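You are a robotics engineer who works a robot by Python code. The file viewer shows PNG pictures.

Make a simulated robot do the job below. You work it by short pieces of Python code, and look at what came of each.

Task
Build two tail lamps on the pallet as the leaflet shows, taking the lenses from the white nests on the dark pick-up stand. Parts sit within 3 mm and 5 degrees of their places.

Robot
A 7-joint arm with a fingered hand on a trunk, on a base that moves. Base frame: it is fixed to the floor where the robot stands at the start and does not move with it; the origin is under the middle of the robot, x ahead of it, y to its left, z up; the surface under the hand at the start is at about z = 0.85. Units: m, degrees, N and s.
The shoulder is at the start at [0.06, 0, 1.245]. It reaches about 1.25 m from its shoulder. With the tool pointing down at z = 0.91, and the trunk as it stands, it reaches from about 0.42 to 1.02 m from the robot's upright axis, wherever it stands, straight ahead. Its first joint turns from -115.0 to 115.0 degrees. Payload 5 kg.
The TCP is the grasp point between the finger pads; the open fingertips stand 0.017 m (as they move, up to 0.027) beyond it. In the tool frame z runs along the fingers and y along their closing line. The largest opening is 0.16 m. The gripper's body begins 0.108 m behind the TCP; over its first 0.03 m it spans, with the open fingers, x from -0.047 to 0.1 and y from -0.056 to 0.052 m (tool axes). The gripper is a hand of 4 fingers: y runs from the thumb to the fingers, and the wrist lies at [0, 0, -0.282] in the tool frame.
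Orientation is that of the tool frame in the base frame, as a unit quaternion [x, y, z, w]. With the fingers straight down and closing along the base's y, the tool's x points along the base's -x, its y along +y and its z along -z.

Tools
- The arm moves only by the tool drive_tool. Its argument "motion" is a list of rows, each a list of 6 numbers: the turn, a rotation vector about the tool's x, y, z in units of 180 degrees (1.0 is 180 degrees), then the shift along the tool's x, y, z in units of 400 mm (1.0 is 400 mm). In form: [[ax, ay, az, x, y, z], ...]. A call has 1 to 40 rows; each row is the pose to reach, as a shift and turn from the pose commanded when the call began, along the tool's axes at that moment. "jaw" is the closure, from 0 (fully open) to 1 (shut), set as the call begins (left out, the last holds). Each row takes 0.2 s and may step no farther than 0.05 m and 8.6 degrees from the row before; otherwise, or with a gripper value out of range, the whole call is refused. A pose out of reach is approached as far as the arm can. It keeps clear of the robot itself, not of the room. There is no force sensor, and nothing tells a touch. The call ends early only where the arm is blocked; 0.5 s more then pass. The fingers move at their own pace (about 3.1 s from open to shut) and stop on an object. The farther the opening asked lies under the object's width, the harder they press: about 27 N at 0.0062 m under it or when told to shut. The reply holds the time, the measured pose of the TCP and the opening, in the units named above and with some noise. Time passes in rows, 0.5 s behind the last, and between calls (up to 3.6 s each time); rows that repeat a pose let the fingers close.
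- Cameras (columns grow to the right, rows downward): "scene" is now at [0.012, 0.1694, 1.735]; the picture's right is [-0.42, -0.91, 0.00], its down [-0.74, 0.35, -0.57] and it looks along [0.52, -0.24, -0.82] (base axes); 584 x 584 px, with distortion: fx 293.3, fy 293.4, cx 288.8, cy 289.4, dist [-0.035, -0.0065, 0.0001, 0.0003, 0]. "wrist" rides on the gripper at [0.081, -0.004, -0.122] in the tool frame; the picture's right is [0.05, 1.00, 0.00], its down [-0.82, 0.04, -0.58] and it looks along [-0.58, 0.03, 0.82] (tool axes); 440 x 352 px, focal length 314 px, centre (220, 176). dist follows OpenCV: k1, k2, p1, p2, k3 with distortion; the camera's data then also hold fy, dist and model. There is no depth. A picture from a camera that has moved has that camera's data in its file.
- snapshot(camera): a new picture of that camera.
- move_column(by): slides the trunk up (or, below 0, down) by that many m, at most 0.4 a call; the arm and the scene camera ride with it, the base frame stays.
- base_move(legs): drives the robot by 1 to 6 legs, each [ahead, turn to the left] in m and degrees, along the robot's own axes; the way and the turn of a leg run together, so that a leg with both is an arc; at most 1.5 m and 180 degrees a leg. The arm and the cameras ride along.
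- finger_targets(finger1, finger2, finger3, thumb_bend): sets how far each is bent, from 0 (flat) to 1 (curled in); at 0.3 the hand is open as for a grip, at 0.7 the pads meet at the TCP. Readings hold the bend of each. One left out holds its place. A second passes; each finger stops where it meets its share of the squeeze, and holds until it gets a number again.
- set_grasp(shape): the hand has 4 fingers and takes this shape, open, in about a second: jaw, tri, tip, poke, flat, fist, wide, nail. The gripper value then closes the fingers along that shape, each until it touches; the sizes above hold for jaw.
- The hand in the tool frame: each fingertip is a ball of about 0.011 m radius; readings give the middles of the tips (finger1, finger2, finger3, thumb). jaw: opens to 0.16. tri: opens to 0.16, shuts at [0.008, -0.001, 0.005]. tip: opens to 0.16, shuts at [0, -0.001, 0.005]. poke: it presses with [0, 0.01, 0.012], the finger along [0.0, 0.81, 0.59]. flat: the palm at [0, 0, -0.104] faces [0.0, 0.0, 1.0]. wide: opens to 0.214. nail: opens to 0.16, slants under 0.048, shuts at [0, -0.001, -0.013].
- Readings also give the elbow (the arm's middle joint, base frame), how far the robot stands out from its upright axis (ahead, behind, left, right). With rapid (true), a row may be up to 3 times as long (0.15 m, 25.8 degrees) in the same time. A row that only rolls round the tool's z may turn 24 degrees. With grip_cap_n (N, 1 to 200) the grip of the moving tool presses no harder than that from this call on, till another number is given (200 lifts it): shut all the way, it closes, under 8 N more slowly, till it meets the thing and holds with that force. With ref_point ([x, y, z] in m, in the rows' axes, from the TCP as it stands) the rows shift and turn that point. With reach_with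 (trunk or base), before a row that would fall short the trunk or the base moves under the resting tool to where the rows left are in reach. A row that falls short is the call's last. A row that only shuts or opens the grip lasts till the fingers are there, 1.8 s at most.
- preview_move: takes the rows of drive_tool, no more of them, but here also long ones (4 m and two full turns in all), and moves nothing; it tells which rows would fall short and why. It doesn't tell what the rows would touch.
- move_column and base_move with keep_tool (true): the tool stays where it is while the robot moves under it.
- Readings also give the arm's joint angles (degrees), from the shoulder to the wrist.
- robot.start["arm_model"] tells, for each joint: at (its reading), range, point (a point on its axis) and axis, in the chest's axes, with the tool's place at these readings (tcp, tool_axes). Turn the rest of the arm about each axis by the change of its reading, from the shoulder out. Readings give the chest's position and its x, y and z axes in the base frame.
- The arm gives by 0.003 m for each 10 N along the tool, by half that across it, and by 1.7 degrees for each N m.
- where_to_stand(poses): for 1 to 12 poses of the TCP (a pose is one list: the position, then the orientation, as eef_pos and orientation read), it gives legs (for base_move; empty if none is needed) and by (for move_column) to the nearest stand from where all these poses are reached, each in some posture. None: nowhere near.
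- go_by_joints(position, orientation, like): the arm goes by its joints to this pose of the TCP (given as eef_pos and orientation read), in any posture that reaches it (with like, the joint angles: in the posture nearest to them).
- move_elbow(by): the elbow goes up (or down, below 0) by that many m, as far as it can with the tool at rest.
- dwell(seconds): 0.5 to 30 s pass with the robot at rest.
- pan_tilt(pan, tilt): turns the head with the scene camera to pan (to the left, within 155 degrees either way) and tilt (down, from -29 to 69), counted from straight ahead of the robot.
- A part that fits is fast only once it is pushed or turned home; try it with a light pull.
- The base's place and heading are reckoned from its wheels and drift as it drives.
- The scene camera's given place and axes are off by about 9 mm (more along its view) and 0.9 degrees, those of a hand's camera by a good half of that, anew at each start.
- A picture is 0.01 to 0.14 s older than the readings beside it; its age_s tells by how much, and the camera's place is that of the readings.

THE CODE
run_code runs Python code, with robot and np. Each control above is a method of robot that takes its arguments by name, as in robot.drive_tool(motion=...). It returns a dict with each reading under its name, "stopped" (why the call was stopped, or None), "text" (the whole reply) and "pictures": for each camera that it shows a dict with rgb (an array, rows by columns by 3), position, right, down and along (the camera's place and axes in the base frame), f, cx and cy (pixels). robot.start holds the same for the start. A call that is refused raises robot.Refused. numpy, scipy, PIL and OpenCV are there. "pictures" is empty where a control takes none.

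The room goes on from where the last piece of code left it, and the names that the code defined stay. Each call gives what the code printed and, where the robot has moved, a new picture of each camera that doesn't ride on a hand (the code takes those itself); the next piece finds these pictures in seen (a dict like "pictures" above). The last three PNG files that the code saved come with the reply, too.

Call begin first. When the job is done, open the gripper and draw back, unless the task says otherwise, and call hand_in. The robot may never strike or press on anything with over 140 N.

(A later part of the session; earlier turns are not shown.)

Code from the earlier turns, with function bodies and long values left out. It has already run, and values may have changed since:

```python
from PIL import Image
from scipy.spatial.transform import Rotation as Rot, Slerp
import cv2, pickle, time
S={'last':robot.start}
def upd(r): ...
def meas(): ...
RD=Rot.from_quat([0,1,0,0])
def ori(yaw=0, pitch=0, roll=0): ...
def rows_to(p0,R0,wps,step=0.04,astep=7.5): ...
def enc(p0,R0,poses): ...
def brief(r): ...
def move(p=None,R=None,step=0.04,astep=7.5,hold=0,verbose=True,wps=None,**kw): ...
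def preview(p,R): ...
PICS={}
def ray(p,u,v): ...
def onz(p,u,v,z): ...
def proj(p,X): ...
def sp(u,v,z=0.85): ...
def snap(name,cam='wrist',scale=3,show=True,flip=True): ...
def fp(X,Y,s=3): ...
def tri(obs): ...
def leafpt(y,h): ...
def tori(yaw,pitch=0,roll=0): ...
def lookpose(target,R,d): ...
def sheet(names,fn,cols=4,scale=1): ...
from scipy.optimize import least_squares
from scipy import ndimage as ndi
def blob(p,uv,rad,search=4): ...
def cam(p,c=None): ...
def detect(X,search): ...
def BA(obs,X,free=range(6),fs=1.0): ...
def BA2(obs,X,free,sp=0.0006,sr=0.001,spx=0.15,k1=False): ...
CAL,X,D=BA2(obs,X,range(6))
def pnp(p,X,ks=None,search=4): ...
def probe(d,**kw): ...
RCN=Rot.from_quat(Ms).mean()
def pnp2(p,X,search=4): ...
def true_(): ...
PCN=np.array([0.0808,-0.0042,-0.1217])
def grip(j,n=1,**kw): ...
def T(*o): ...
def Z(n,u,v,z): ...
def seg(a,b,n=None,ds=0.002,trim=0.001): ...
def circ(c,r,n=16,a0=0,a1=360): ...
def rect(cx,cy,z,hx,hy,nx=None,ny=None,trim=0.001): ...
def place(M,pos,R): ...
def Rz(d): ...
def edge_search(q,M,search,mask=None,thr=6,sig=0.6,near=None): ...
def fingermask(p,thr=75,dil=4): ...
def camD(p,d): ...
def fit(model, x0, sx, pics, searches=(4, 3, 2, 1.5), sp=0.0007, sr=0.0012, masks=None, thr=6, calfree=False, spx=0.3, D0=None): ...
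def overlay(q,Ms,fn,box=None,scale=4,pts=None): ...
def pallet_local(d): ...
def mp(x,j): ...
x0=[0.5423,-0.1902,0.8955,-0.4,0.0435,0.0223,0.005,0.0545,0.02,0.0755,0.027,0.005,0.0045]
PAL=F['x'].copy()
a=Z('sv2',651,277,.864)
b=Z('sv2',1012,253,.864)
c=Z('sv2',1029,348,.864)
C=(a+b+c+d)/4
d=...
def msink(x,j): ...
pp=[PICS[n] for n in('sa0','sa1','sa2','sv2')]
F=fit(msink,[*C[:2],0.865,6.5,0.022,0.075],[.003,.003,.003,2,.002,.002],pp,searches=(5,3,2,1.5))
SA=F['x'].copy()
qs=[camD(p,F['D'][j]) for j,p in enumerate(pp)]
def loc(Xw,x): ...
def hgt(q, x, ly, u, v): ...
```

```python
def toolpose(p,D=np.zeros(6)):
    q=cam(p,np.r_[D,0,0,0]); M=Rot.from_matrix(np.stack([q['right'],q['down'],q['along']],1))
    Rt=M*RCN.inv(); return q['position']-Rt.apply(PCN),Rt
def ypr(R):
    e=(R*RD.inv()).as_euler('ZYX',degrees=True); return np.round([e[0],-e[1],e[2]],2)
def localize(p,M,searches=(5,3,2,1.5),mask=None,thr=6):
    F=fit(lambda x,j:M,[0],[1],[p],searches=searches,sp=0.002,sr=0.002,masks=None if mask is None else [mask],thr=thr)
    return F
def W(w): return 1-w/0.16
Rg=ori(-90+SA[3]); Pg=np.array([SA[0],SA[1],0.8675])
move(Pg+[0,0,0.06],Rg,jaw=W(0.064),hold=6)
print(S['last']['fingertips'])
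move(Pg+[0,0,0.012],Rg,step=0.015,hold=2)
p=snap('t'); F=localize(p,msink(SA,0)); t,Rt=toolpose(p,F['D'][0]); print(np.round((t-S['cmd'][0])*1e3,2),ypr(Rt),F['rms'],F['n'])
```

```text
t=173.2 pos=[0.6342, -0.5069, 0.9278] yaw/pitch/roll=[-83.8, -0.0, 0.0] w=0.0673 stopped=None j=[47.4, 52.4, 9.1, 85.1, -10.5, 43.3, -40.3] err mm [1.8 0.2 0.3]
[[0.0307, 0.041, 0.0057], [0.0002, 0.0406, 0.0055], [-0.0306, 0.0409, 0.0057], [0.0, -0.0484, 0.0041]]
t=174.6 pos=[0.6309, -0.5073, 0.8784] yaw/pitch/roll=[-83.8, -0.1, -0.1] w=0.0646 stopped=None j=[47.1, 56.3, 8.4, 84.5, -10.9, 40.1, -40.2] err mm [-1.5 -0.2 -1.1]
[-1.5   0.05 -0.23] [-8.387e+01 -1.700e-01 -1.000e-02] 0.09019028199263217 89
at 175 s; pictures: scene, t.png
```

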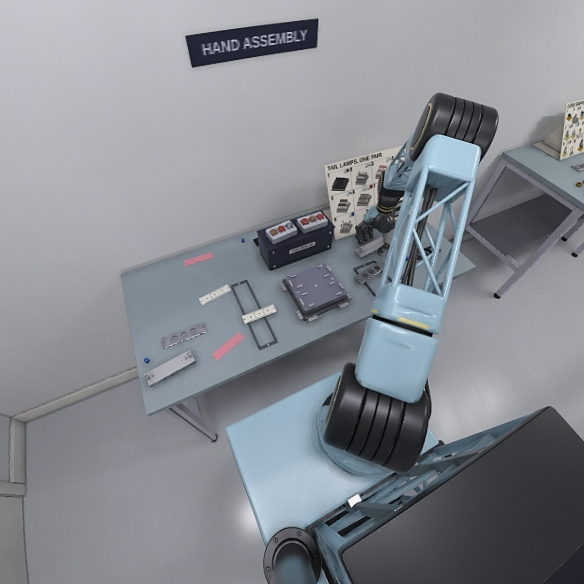

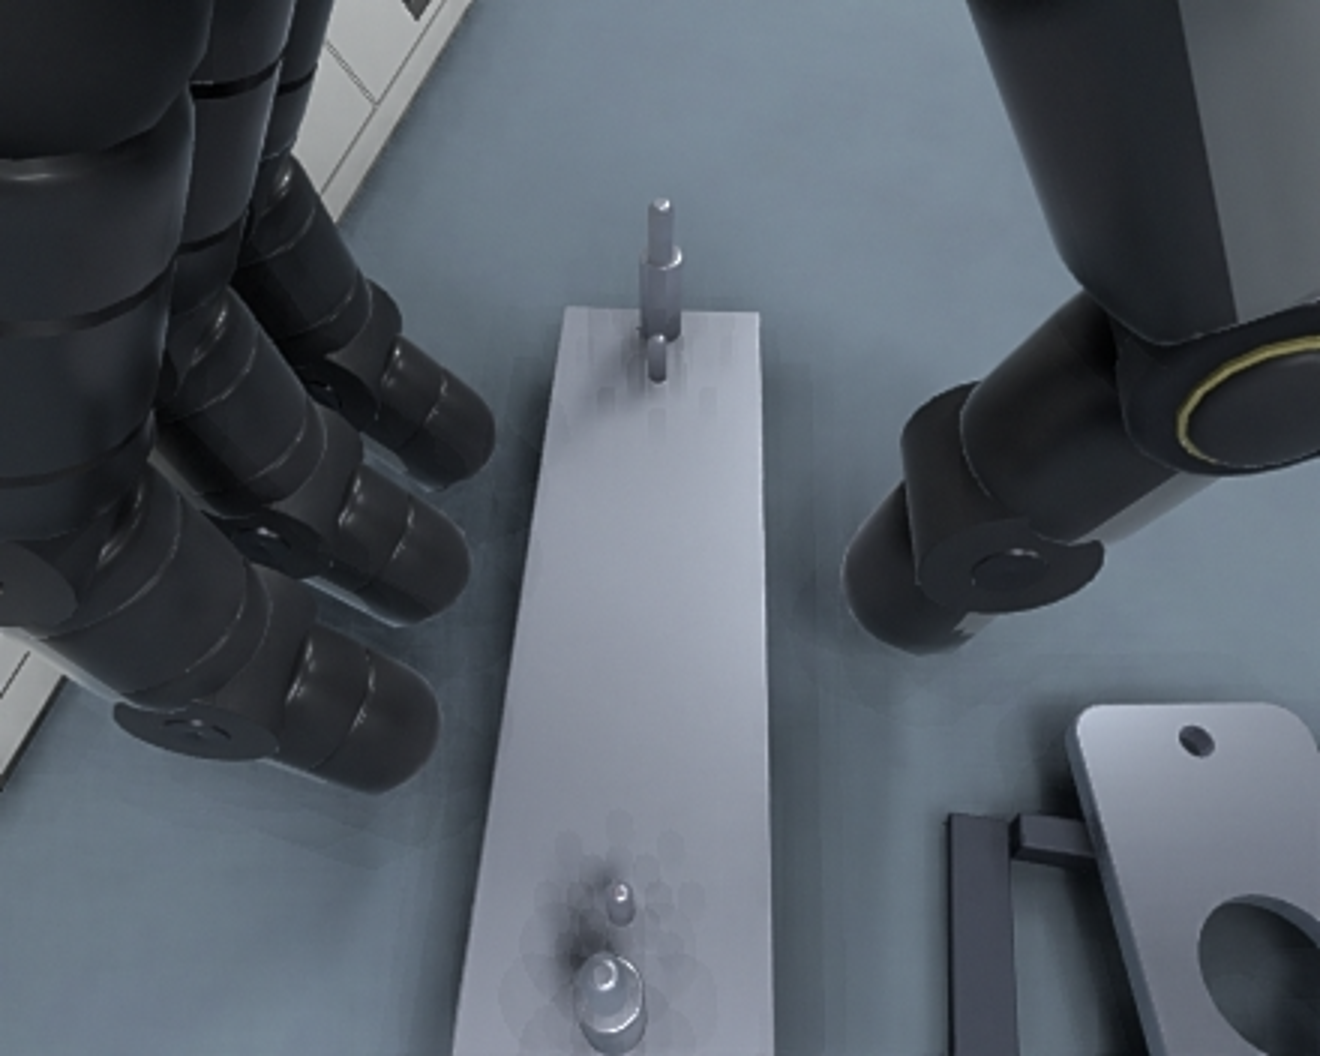

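```python
def toolcam(p,c=None):
    # the calibrated camera in tool axes
    M=RCN.as_matrix()
    return cam(dict(position=PCN,right=M[:,0],down=M[:,1],along=M[:,2],f=p['f'],cx=p['cx'],cy=p['cy'],rgb=p['rgb']),c)
def ballsil(q,c,r,n=40):
    d=np.array(c)-q['position']; d/=np.linalg.norm(d); a=np.cross(d,q['down']); a/=np.linalg.norm(a); b=np.cross(d,a)
    t=np.linspace(0,2*np.pi,n,endpoint=False)[:,None]
    return np.hstack([c+r*(a*np.cos(t)+b*np.sin(t)),-a*np.sin(t)+b*np.cos(t)])
q=toolcam(p); ft=np.array(S['last']['fingertips']); print(ft)
q0=toolcam(p,np.zeros(9))
overlay(q,[np.vstack([ballsil(q,c,0.011) for c in ft])],'a.png',box=(90,110,360,280),scale=5)
Pg=Pg+[0.001,0,0]
for dz in (4,2,1,0,-1,-2,-3):
    r=move(Pg+[0,0,dz/1e3],Rg,step=0.004,verbose=False)
    p=snap('t',show=False); F=localize(p,msink(SA,0)); t,Rt=toolpose(p,F['D'][0]); print(dz,np.round((t-Pg)*1e3,2),ypr(Rt),np.array(r['fingertips'])[:,2],r['stopped'])
    if (t-Pg)[2]*1e3-dz>1.5: break
```

```text
[[ 0.0303  0.0414  0.0059]
 [ 0.0002  0.0421  0.0059]
 [-0.0297  0.042   0.0055]
 [-0.0001 -0.0451  0.004 ]]
4 [-1.01  0.61  3.37] [-83.86  -0.14  -0.  ] [0.0059 0.0059 0.0055 0.004 ] None
2 [-1.03  0.62  2.37] [-83.86  -0.11  -0.11] [0.0059 0.0059 0.0055 0.004 ] None
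1 [-0.99  0.45  1.5 ] [-8.387e+01 -1.100e-01 -8.000e-02] [0.0059 0.0059 0.0055 0.004 ] None
0 [-0.88  0.41  1.3 ] [-8.387e+01 -6.000e-02 -3.000e-02] [0.0059 0.0059 0.0055 0.004 ] None
-1 [-0.79  0.5   1.11] [-83.82  -0.     0.15] [0.0059 0.0059 0.0055 0.004 ] None
at 177 s; pictures: scene, a.png
```

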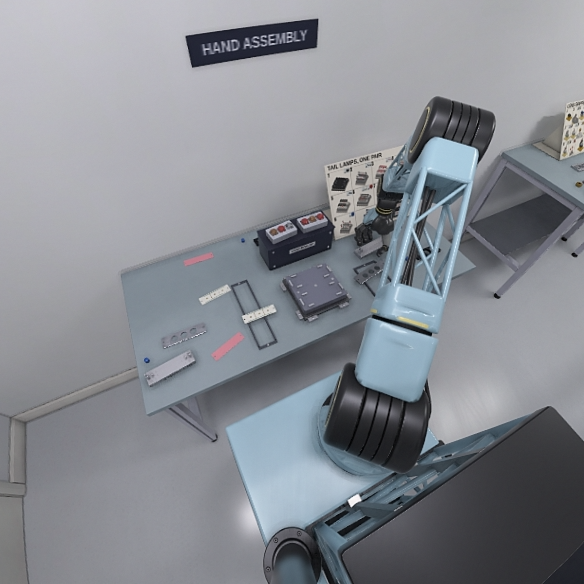

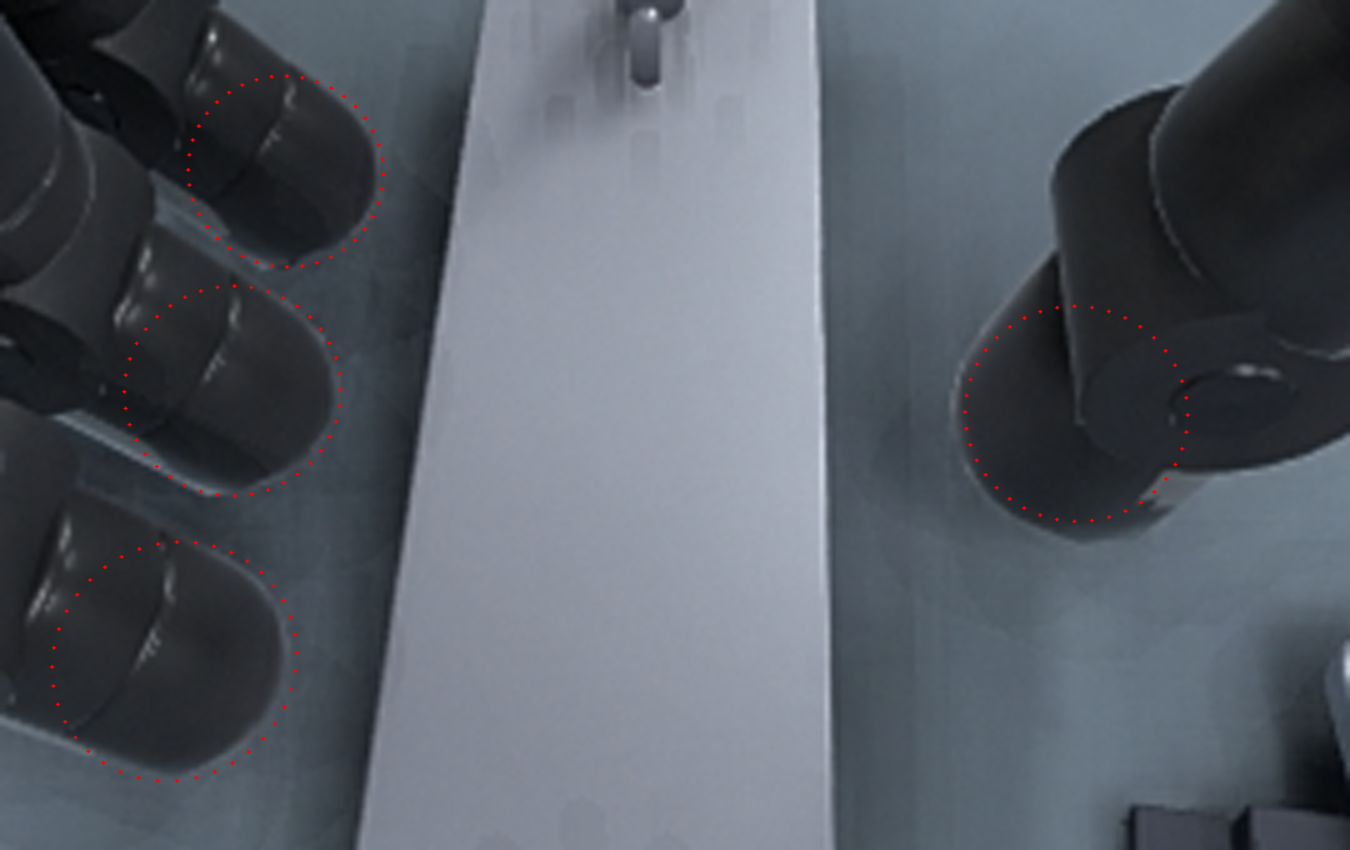

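```python
move(Pg+[0.0005,0,0.0018],Rg)
r=grip(1.0,8,grip_cap_n=15); print(r['width'],r['fingertips'],r['bend'],r['time_s'])
r=grip(1.0,3); print(r['width'],r['fingertips'],r['bend'],r['time_s'])
snap('h0',show=False)
move(Pg+[0,0,0.03],Rg,step=0.008); print(S['last']['fingertips'])
p=snap('h1')
def held(p,Mloc,pos0,R0,searches=(6,4,2,1.5),sp=0.004,sr=4,mask=None,thr=6,Mtool=None):
    # pose of the held part in tool axes
    q=toolcam(p); mask=fingermask(p) if mask is None else mask
    z=np.zeros(6); sd=np.array([sp]*3+[np.radians(sr)]*3) if np.ndim(sp)==0 else np.r_[sp,np.radians(sr)]
    def po(z): w=z*sd; return np.array(pos0)+w[:3],Rot.from_rotvec(w[3:])*R0
    for srch in searches:
        e,nr,ok,_=edge_search(q,place(Mloc,*po(z)),srch,mask,thr)
        def res(z):
            o=((proj(q,place(Mloc,*po(z))[ok,:3])-e[ok])*nr[ok]).sum(1)/0.3; fs=max(1,srch/2)
            return np.r_[np.sign(o)*fs*np.sqrt(np.log1p((o/fs)**2)),z]
        o=least_squares(res,z,method='lm'); z=o.x
    pos,R=po(z); sdv=np.sqrt(np.diag(np.linalg.inv(o.jac.T@o.jac)))*sd
    print('held pos',np.round(pos*1e3,2),'rot',np.round(np.degrees((R*RP0.inv()).as_rotvec()),2),'sd',np.round(sdv[:3]*1e3,2),np.round(np.degrees(sdv[3:]),2),'rms',round(np.median(np.abs(o.fun[:-6]))*.3,3),ok.sum(),'/',len(ok))
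    return pos,R
RP0=ori(-90).inv()   # a part with its long axis along tool x, upright
MS=rect(0,0,0,0.022,0.075,14,40,0.002)
hp,hR=held(p,MS,[0,0,0.004],RP0)
overlay(toolcam(p),place(MS,hp,hR),'a.png',box=(100,70,340,352),scale=4)
```

```text
t=178.0 pos=[0.6339, -0.5078, 0.8691] yaw/pitch/roll=[-83.8, -0.0, 0.0] w=0.0647 stopped=None j=[46.8, 57.2, 8.3, 84.1, -10.9, 39.5, -40.0] err mm [-0.  -0.7 -0.2]
0.0398 [[0.0297, 0.0289, 0.0066], [-0.0004, 0.0294, 0.0058], [-0.0293, 0.029, 0.0057], [-0.0001, -0.0325, 0.004]] [0.61, 0.61, 0.61, 0.59] 180.5
0.0398 [[0.0297, 0.0289, 0.0066], [-0.0004, 0.0294, 0.0058], [-0.0293, 0.029, 0.0057], [-0.0001, -0.0325, 0.004]] [0.61, 0.61, 0.61, 0.59] 181.2
t=182.5 pos=[0.6346, -0.5082, 0.898] yaw/pitch/roll=[-83.8, -0.0, 0.0] w=0.0398 stopped=None j=[47.0, 54.9, 8.5, 84.5, -10.6, 41.4, -40.3] err mm [ 1.2 -1.1  0.5]
[[0.0297, 0.0289, 0.0066], [-0.0004, 0.0294, 0.0058], [-0.0293, 0.029, 0.0057], [-0.0001, -0.0325, 0.004]]
held pos [-1.37 -1.29  3.71] rot [ 0.53  0.41 -0.31] sd [0.39 0.03 0.17] [0.33 0.17 0.03] rms 0.111 60 / 108
at 182 s; pictures: scene, h1.png, a.png
```

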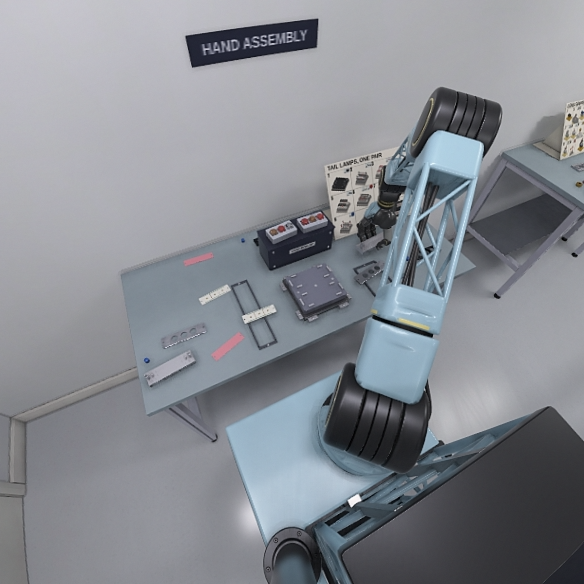

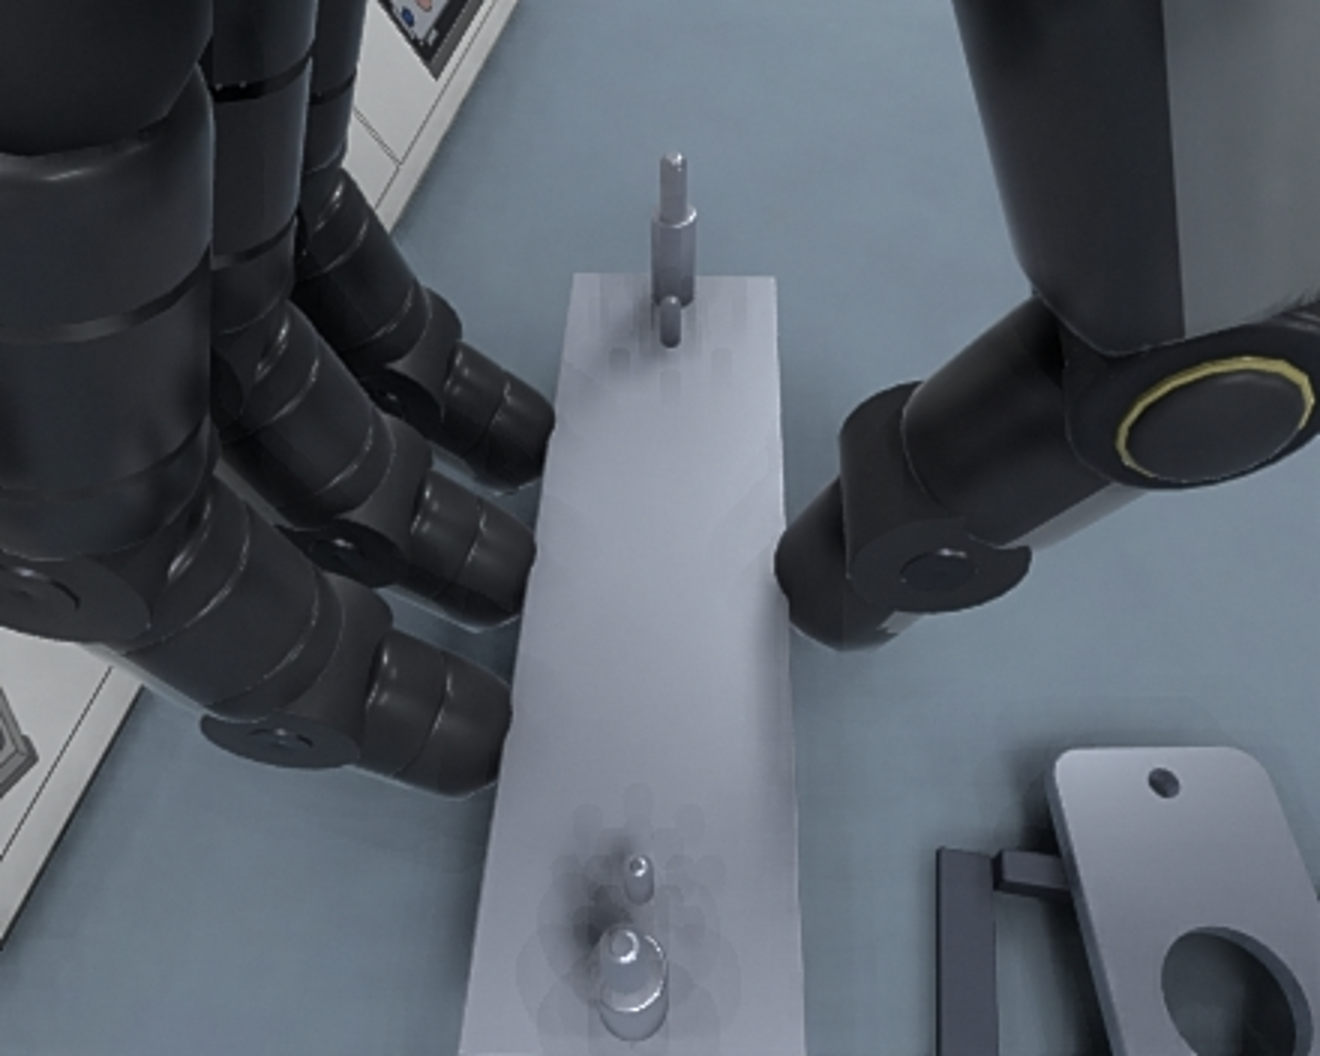

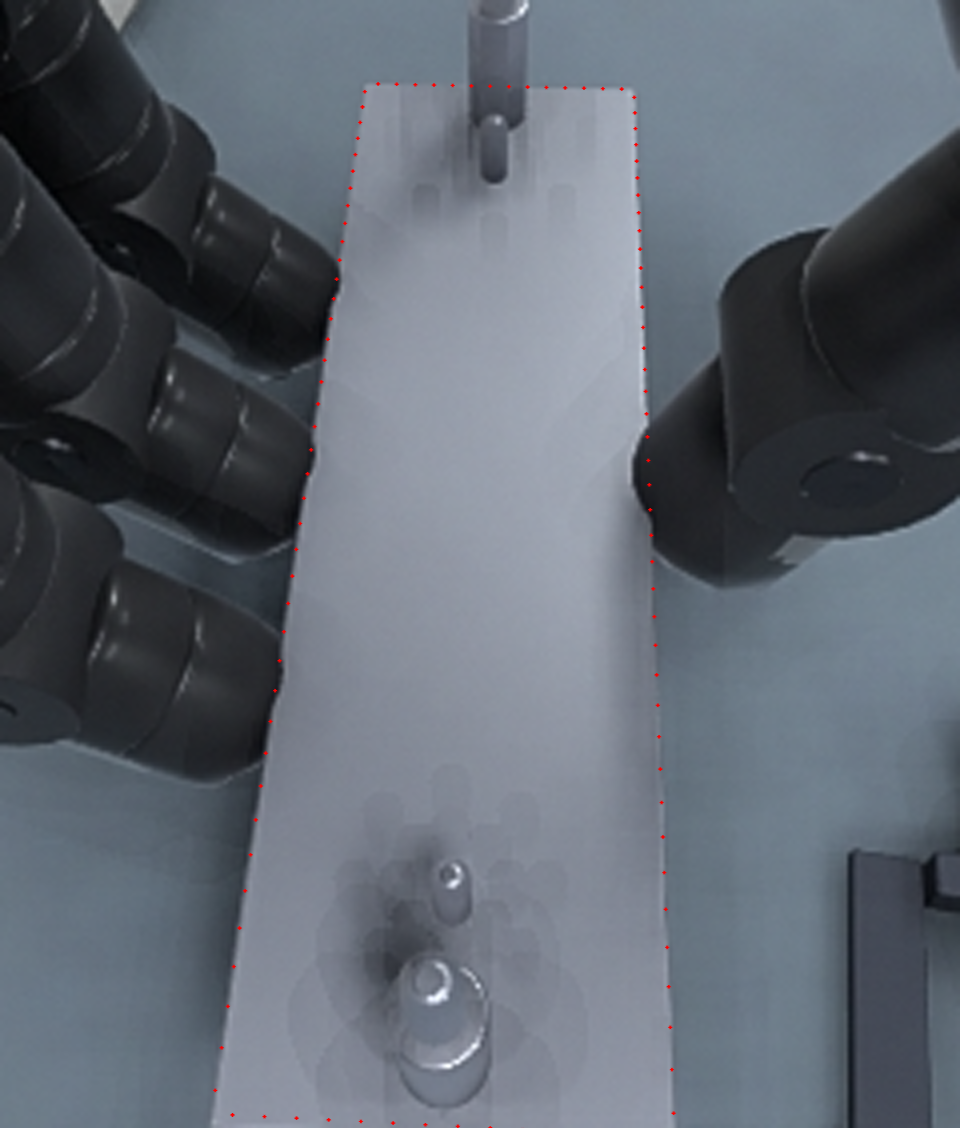

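```python
def cylsil(campos,c,r,z0,z1,n=4):
    # the two side silhouettes of an upright cylinder (local frame)
    d=np.array(c[:2])-campos[:2]; L=np.linalg.norm(d); d/=L; s_=np.array([-d[1],d[0]]); k=min(r/L,0.99); o=[]
    for sg in (-1,1):
        xy=np.array(c[:2])+r*(sg*s_*np.sqrt(1-k*k)-d*k); o.append(seg([*xy,z0],[*xy,z1],n,trim=0))
    return np.vstack(o)
def arc_toward(campos,c,r,n=7,half=65,away=False):
    a=np.degrees(np.arctan2(campos[1]-c[1],campos[0]-c[0]))+(180 if away else 0); return circ(c,r,n,a-half,a+half)
def sink_local(cl,d):
    py,pr,ph,ny,nr=d; o=[rect(0,0,0,0.022,0.075,14,40,0.002)]
    for s_ in (-1,1):
        o+= [arc_toward(cl,(0,s_*py,0),pr),cylsil(cl,(0,s_*py),pr,0.003,ph-0.003),arc_toward(cl,(0,s_*py,ph),pr),arc_toward(cl,(0,s_*ny,0),nr,5)]
    return np.vstack(o)
pp=[PICS[n] for n in('sa0','sa1','sa2','h0')]
def m2(x,j):
    cl=Rz(x[3]).inv().apply(cam(pp[j])['position']-x[:3]); return place(sink_local(cl,x[4:]),x[:3],Rz(x[3]))
F=fit(m2,[*SA[:4],0.069,0.0045,0.020,0.054,0.0018],[.002,.002,.002,1,.001,.0005,.001,.001,.0004],pp,searches=(3,2,1.5),thr=4,sp=0.001)
print(np.round(F['x'],4),np.round(F['sd'],4),F['rms'],F['n']); SD=F['x'][4:]
cl=RP0.inv().apply(toolcam(p)['position']-hp); MS2=sink_local(cl,SD)
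hp,hR=held(p,MS2,hp,hR,searches=(3,2,1.5),thr=4)
overlay(toolcam(p),place(MS2,hp,hR),'a.png',box=(140,40,290,352),scale=4)
```

```text
[ 6.3230e-01 -5.0670e-01  8.6580e-01  6.3799e+00  6.8100e-02  4.4000e-03
  2.0500e-02  5.4300e-02  1.7000e-03] [0.0003 0.0004 0.0005 0.0395 0.0001 0.     0.0001 0.0001 0.0001] 0.11428130030912192 562
held pos [-0.82 -1.31  3.53] rot [ 0.39  0.2  -0.35] sd [0.06 0.02 0.12] [0.15 0.08 0.02] rms 0.153 111 / 162
at 182 s; pictures: a.png
```

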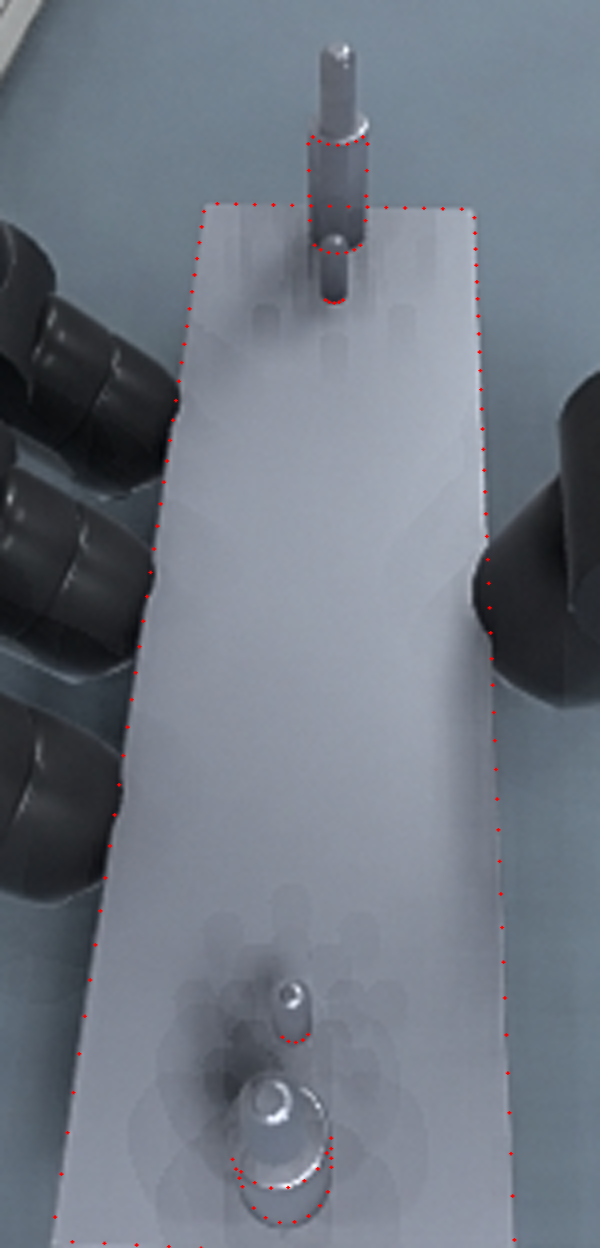

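```python
def hullmask(q,pts,dil=3):
    uv=proj(q,pts); m=np.zeros((352,440),np.uint8)
    cv2.fillConvexPoly(m,cv2.convexHull(np.round(uv-.5).astype(np.int32)),1)
    return ndi.binary_dilation(m>0,iterations=dil) if dil else m>0
def boxpts(hx,hy,z0,z1,c=(0,0)): return np.array([[c[0]+a*hx,c[1]+b*hy,z] for a in(-1,1) for b in(-1,1) for z in(z0,z1)])
MPAL=mp(PAL,0); RPAL=Rz(PAL[3])
def nest(s_): return PAL[:3]+RPAL.apply([s_*0.044,0,0])   # +1 far, -1 near
def tool_for(pos,R,hp,hR):
    Rt=R*hR.inv(); return np.array(pos)-Rt.apply(hp),Rt
def goto(P,R,zsafe,step=0.04,**kw):
    p0,R0=S['cmd']; z=max(zsafe,p0[2],P[2])
    wps=[]
    if z-p0[2]>1e-4: wps.append((np.r_[p0[:2],z],R0))
    wps.append((np.r_[P[:2],z],R)); 
    if z-P[2]>1e-4: wps.append((np.array(P),R))
    return move(wps=wps,step=step,hold=1,**kw)
tgt=nest(1)+[0,0,0.015]
Pt,Rt_=tool_for(tgt+[0,0,0.012],RPAL,hp,hR)
goto(Pt+[0,0,0.02],Rt_,0.96,step=0.025); move(Pt,Rt_,step=0.01,hold=1)
p=snap('t')
hp,hR=held(p,MS2,hp,hR,searches=(3,2,1.5),thr=4)
def sinkmask(p,hp,hR): 
    q=toolcam(p); return hullmask(q,hR.apply(boxpts(.022,.075,-.015,0))+hp)|hullmask(q,hR.apply(boxpts(.005,.073,0,.033))+hp)
F=localize(p,MPAL,mask=fingermask(p)|sinkmask(p,hp,hR)); t,Rt=toolpose(p,F['D'][0])
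print('part err',np.round((t+Rt.apply(hp)-tgt)*1e3,2),np.round(np.degrees((Rt*hR*RPAL.inv()).as_rotvec()),2),F['rms'],F['n'])
overlay(camD(p,F['D'][0]),[MPAL[F['E'][0][2]]],'a.png',box=(0,0,440,352),scale=3)
```

```text
t=186.4 pos=[0.5868, -0.1883, 0.9466] yaw/pitch/roll=[-90.3, -0.2, 0.5] w=0.0394 stopped=None j=[24.9, 35.3, 6.2, 119.8, -8.0, 24.8, -12.3] err mm [-0.   1.2  0.6]
t=187.1 pos=[0.587, -0.1887, 0.9246] yaw/pitch/roll=[-90.3, -0.2, 0.5] w=0.0394 stopped=None j=[24.5, 37.7, 5.7, 119.4, -8.3, 22.8, -12.1] err mm [ 0.2  0.8 -1.4]
held pos [-0.24 -1.21  3.  ] rot [ 1.07  0.33 -0.26] sd [0.06 0.03 0.14] [0.16 0.1  0.03] rms 0.177 102 / 162
part err [ 0.11  0.99 11.7 ] [0.47 0.68 0.25] 0.10792361883797164 59
at 187 s; pictures: scene, t.png, a.png
```

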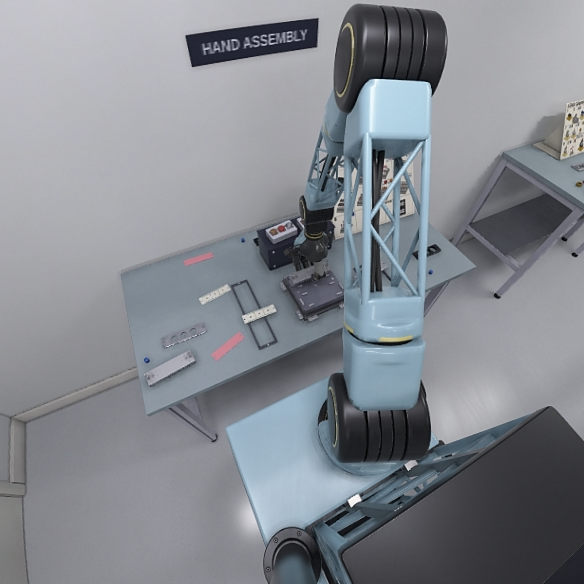

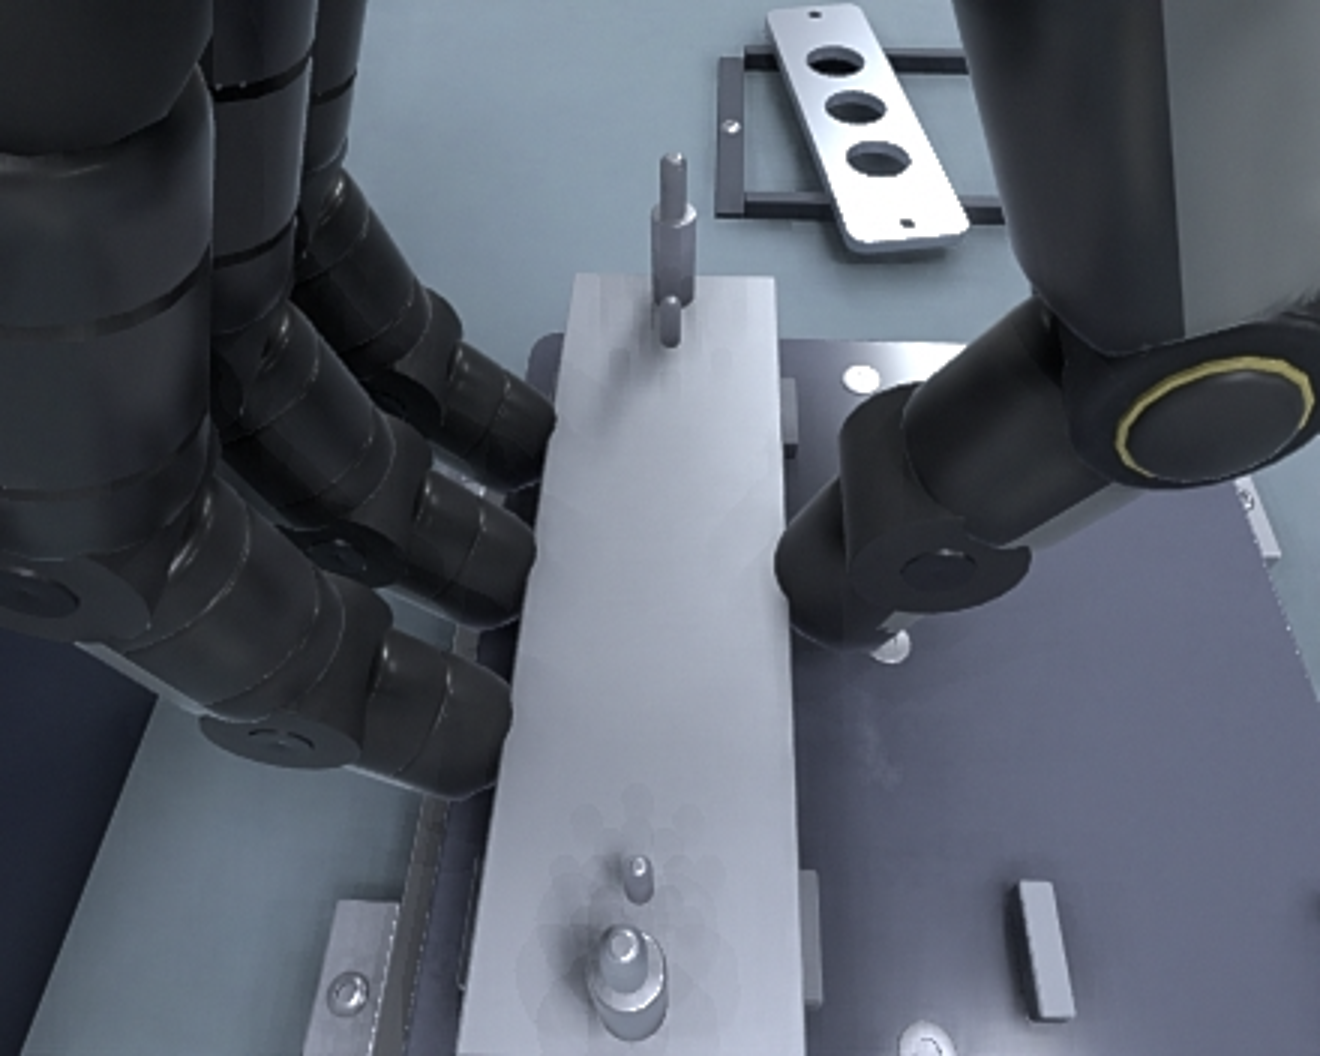

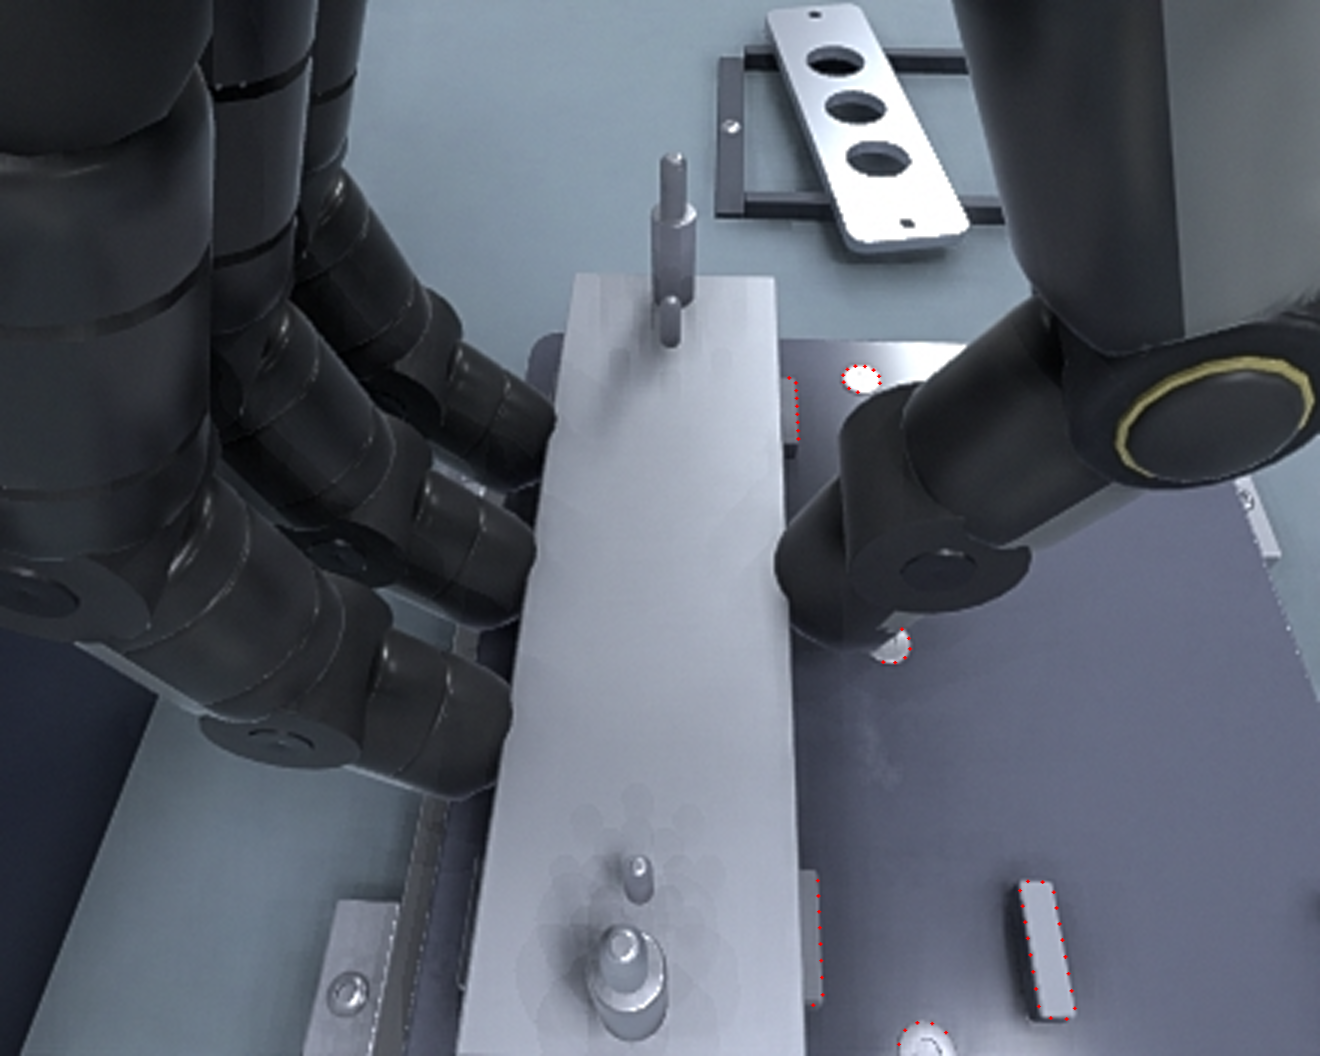

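```python
def measure(tgt,RT,hp,hR,M,maskf,name='t',thr=6,show=False):
    p=snap(name,show=show); m=fingermask(p)|maskf(p,hp,hR)
    F=localize(p,M(p) if callable(M) else M,mask=m,thr=thr); t,Rt=toolpose(p,F['D'][0]); S['F']=F; S['p']=p
    return t+Rt.apply(hp)-tgt,(Rt*hR*RT.inv()).as_rotvec(),F
def servo(tgt,RT,hp,hR,M,maskf,dz,tol=0.0003,atol=0.2,n=8,gain=0.9,thr=6,tilt=False,zfix=True):
    for i in range(n):
        e,a,F=measure(tgt,RT,hp,hR,M,maskf,thr=thr)
        print(' servo',np.round(e*1e3,2),np.round(np.degrees(a),2),round(F['rms'],2),F['n'])
        ez=e[2]-dz
        if np.hypot(*e[:2])<tol and abs(np.degrees(a[2]))<atol and abs(ez)<0.0012: return e,a
        if i==n-1: return e,a
        p0,R0=S['cmd']; av=a.copy()
        if not tilt: av[:2]=0
        dR=Rot.from_rotvec(-av*gain); c=p0+R0.apply(hp)
        move(c+dR.apply(p0-c)-gain*np.r_[e[:2],ez if zfix else 0],dR*R0,verbose=False,step=0.005)
def lower(tgt,RT,hp,hR,M,maskf,dzs,thr=6,corr=0.7):
    # dzs: commanded height changes; lateral errors are corrected on the way
    e=np.zeros(3)
    for d in dzs:
        p0,R0=S['cmd']; r=move(p0+np.r_[-corr*e[:2],d],R0,step=0.003,verbose=False)
        e,a,F=measure(tgt,RT,hp,hR,M,maskf,thr=thr)
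        print(' lower',round(d*1e3,1),np.round(e*1e3,2),np.round(np.degrees(a),2),round(F['rms'],2),F['n'],r['width'],r['stopped'])
    return e,a
hp=np.array([-0.55,-1.26,3.3])/1e3; hR=Rot.from_rotvec(np.radians([0.5,0.25,-0.3]))*RP0
lower(tgt,RPAL,hp,hR,MPAL,sinkmask,[-0.004])
servo(tgt,RPAL,hp,hR,MPAL,sinkmask,0.0075)
```

```text
lower -4.0 [-0.08  0.15  7.49] [0.36 0.07 0.29] 0.1 63 0.0394 None
 servo [-0.08  0.15  7.49] [0.36 0.07 0.29] 0.12 63
 servo [-1.21  0.01  8.08] [-0.07  0.21 -0.26] 0.12 54
 servo [ 1.18 -0.75  7.45] [-0.07  0.31 -0.21] 0.1 60
 servo [-0.51  1.46  6.87] [-0.11  0.36  0.27] 0.12 59
 servo [ 0.1  -0.61  8.37] [-0.08  0.23 -0.22] 0.09 64
 servo [-0.4  -0.03  7.44] [-0.06  0.34 -0.23] 0.13 58
 servo [-0.45 -0.08  7.26] [-0.15  0.36  0.01] 0.11 61
 servo [0.33 0.83 8.09] [-0.12  0.34  0.29] 0.13 62
at 191 s; pictures: scene
```

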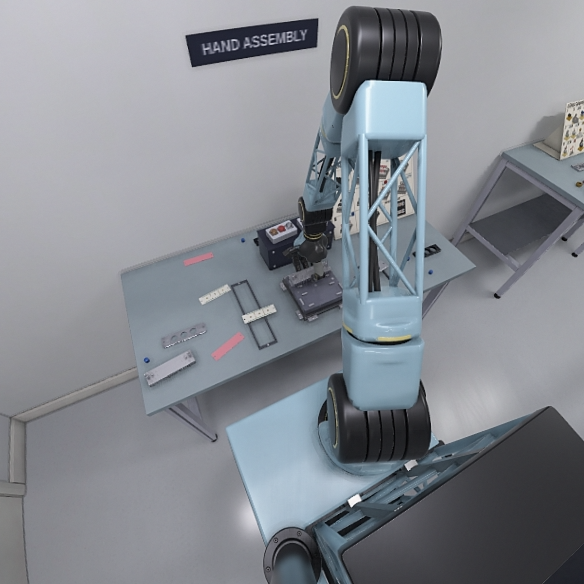

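```python
def col(by):
    r=upd(robot.move_column(by=float(by))); S['cmd']=(S['cmd'][0]+[0,0,by],S['cmd'][1]); return r
def lowerc(tgt,RT,hp,hR,M,maskf,dzs,thr=6):
    for d in dzs:
        r=col(d); e,a,F=measure(tgt,RT,hp,hR,M,maskf,thr=thr)
        print(' col',round(d*1e3,1),np.round(e*1e3,2),np.round(np.degrees(a),2),round(F['rms'],2),F['n'],r['width'],r['stopped'])
    return e,a
e,a=servo(tgt,RPAL,hp,hR,MPAL,sinkmask,0.0075,gain=0.4,n=15,atol=0.15)
if np.hypot(*e[:2])<0.0004:
    lowerc(tgt,RPAL,hp,hR,MPAL,sinkmask,[-0.003,-0.002])
    p=snap('t'); held(p,MS2,hp,hR,searches=(3,2,1.5),thr=4)
```

```text
servo [0.33 0.84 8.09] [-0.12  0.34  0.3 ] 0.13 63
 servo [ 0.29 -0.24  7.72] [-0.05  0.3   0.27] 0.13 61
 servo [-0.23  1.26  8.15] [-0.04  0.24  0.24] 0.11 59
 servo [ 0.64 -0.1   7.84] [-0.11  0.38  0.28] 0.1 58
 servo [-0.11  0.3   8.16] [-0.12  0.34 -0.22] 0.11 61
 servo [-0.26 -0.35  7.58] [-0.09  0.34 -0.24] 0.13 59
 servo [-0.34 -0.83  7.3 ] [-0.07  0.32 -0.22] 0.11 57
 servo [ 1.03 -1.34  7.56] [-0.12  0.37 -0.04] 0.15 61
 servo [ 0.59 -0.02  6.97] [-0.06  0.37  0.29] 0.13 61
 servo [ 0.54 -0.17  6.91] [-0.07  0.37  0.27] 0.09 59
 servo [0.29 0.02 7.39] [-0.14  0.35 -0.2 ] 0.11 62
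 servo [-0.53  0.42  7.67] [-0.05  0.35 -0.23] 0.13 58
 servo [-0.55  0.42  7.62] [-0.06  0.36 -0.22] 0.14 67
 servo [-0.84 -0.61  8.06] [-0.07  0.39  0.3 ] 0.09 59
 servo [-0.37  0.29  7.49] [-0.04  0.36  0.3 ] 0.12 65
at 198 s; pictures: scene
```

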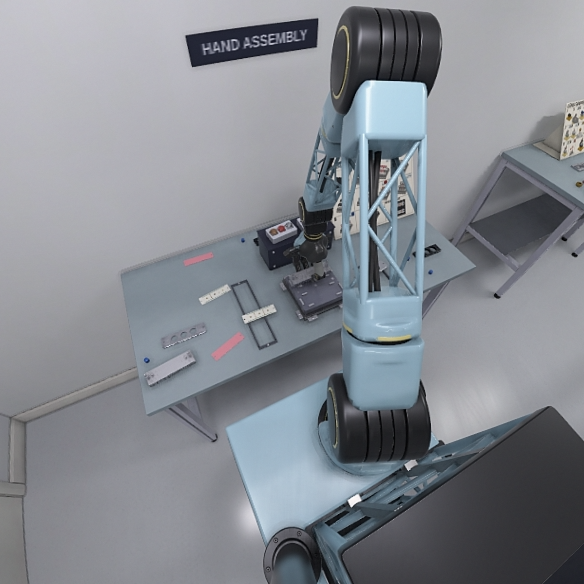

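```python
def enderr(e,a,RT,L):
    v=RT.apply([0,L,0]); return max(np.hypot(*(e+s_*np.cross([0,0,a[2]],v))[:2]) for s_ in(-1,1))
def servo(tgt,RT,hp,hR,M,maskf,dz,L=0.054,tol=0.0004,n=20,gain=0.35,thr=6,ztol=0.0012,quiet=False):
    for i in range(n):
        e,a,F=measure(tgt,RT,hp,hR,M,maskf,thr=thr); ee=enderr(e,a,RT,L); ez=e[2]-dz
        done=ee<tol and abs(ez)<ztol
        if not quiet or done or i in(0,n-1): print(' servo',i,np.round(e*1e3,2),np.round(np.degrees(a),2),'end',round(ee*1e3,2),round(F['rms'],2),F['n'])
        if done or i==n-1: return done,e,a
        p0,R0=S['cmd']; ga=0.8 if abs(np.degrees(a[2]))>0.5 else gain
        dR=Rot.from_rotvec([0,0,-a[2]*ga]); c=p0+R0.apply(hp); ev=np.r_[e[:2],ez]
        d=np.where(np.abs(ev)>0.0012,0.85,gain)*ev
        move(c+dR.apply(p0-c)-d,dR*R0,verbose=False,step=0.005)
ok,e,a=servo(tgt,RPAL,hp,hR,MPAL,sinkmask,0.0075,L=0.065,tol=0.0005,n=25)
if ok:
    lowerc(tgt,RPAL,hp,hR,MPAL,sinkmask,[-0.003,-0.002])
    p=snap('t'); held(p,MS2,hp,hR,searches=(3,2,1.5),thr=4)
```

```text
servo 0 [-0.37  0.28  7.48] [-0.04  0.36  0.3 ] end 0.76 0.12 62
 servo 1 [-0.33  0.22  7.48] [-0.06  0.36  0.27] end 0.67 0.14 60
 servo 2 [-0.24  0.26  6.84] [-0.09  0.3  -0.22] end 0.56 0.12 60
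 servo 3 [-0.13  0.25  7.  ] [-0.06  0.3  -0.23] end 0.46 0.11 63
 col -3.0 [ 0.22 -0.13  4.52] [-0.03  0.34 -0.22] 0.15 59 0.0394 None
 col -2.0 [-0.24 -0.15  2.91] [-0.06  0.42 -0.18] 0.12 67 0.0395 None
held pos [-0.4  -1.19  2.97] rot [ 1.14 -0.02 -0.45] sd [0.06 0.03 0.12] [0.15 0.08 0.03] rms 0.18 104 / 162
at 200 s; pictures: scene, t.png
```

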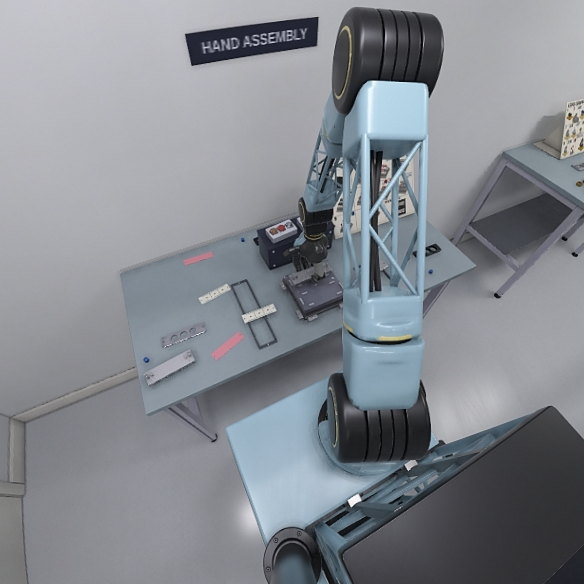

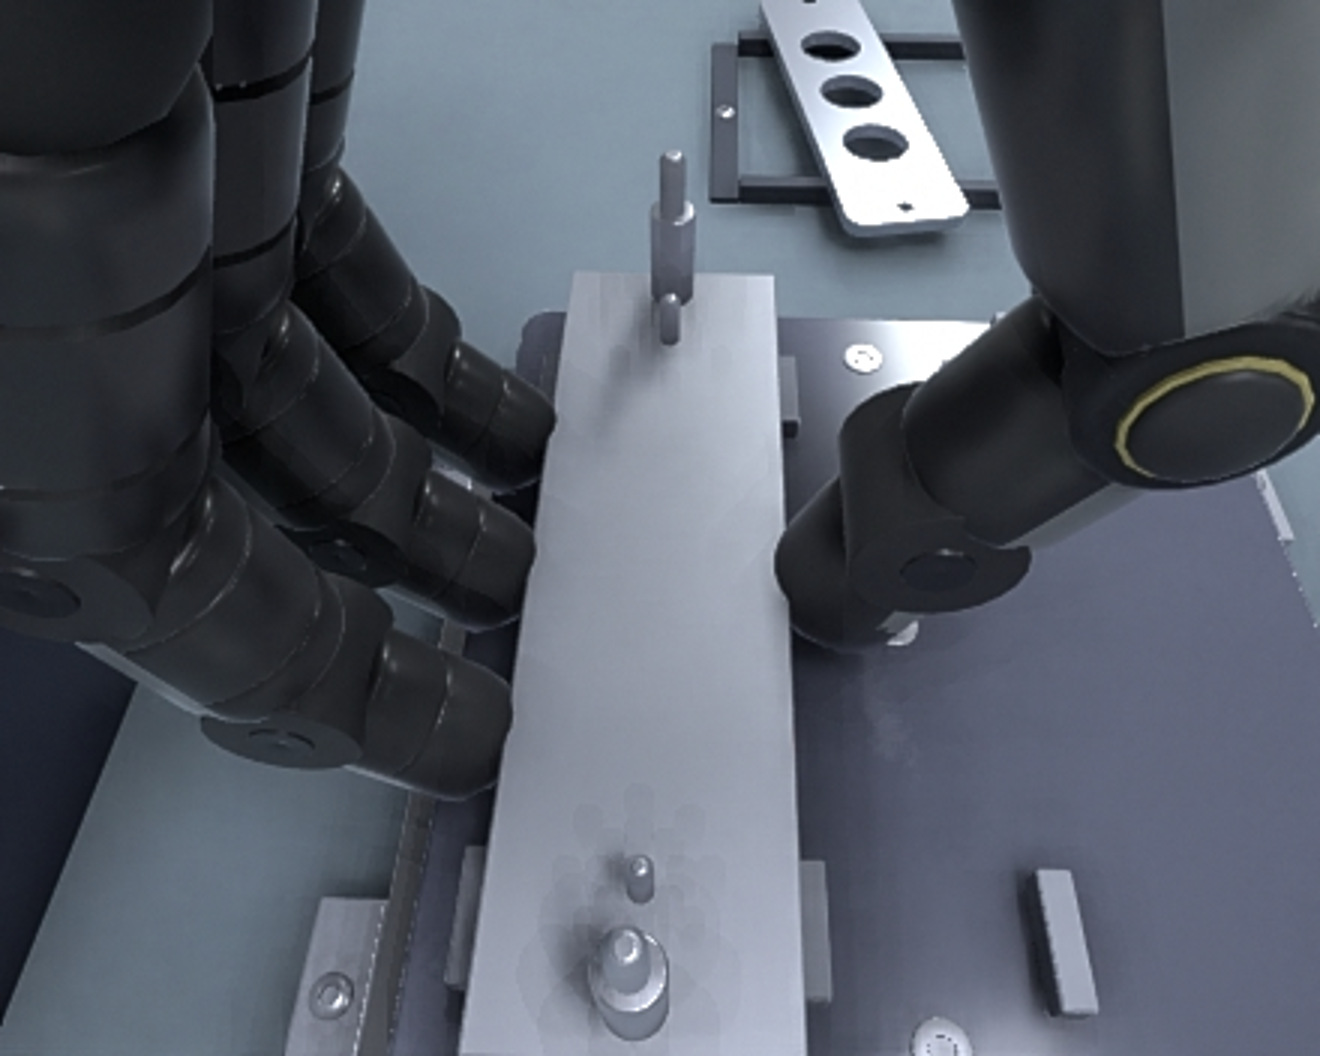

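```python
for d in (-0.0015,-0.0015):
    lowerc(tgt,RPAL,hp,hR,MPAL,sinkmask,[d]); held(S['p'],MS2,hp,hR,searches=(3,2,1.5),thr=4)
p=snap('t')
```

```text
col -1.5 [-0.11 -0.24  1.38] [-0.05  0.25 -0.21] 0.12 71 0.0395 None
held pos [-0.27 -1.2   3.02] rot [ 0.98 -0.3  -0.33] sd [0.06 0.03 0.13] [0.17 0.09 0.03] rms 0.176 101 / 162
 col -1.5 [ 0.13 -0.33 -0.06] [-0.04  0.36 -0.2 ] 0.16 72 0.0395 None
held pos [-0.32 -1.29  3.05] rot [ 0.85  0.04 -0.32] sd [0.06 0.03 0.14] [0.16 0.09 0.03] rms 0.206 98 / 162
at 202 s; pictures: scene, t.png
```

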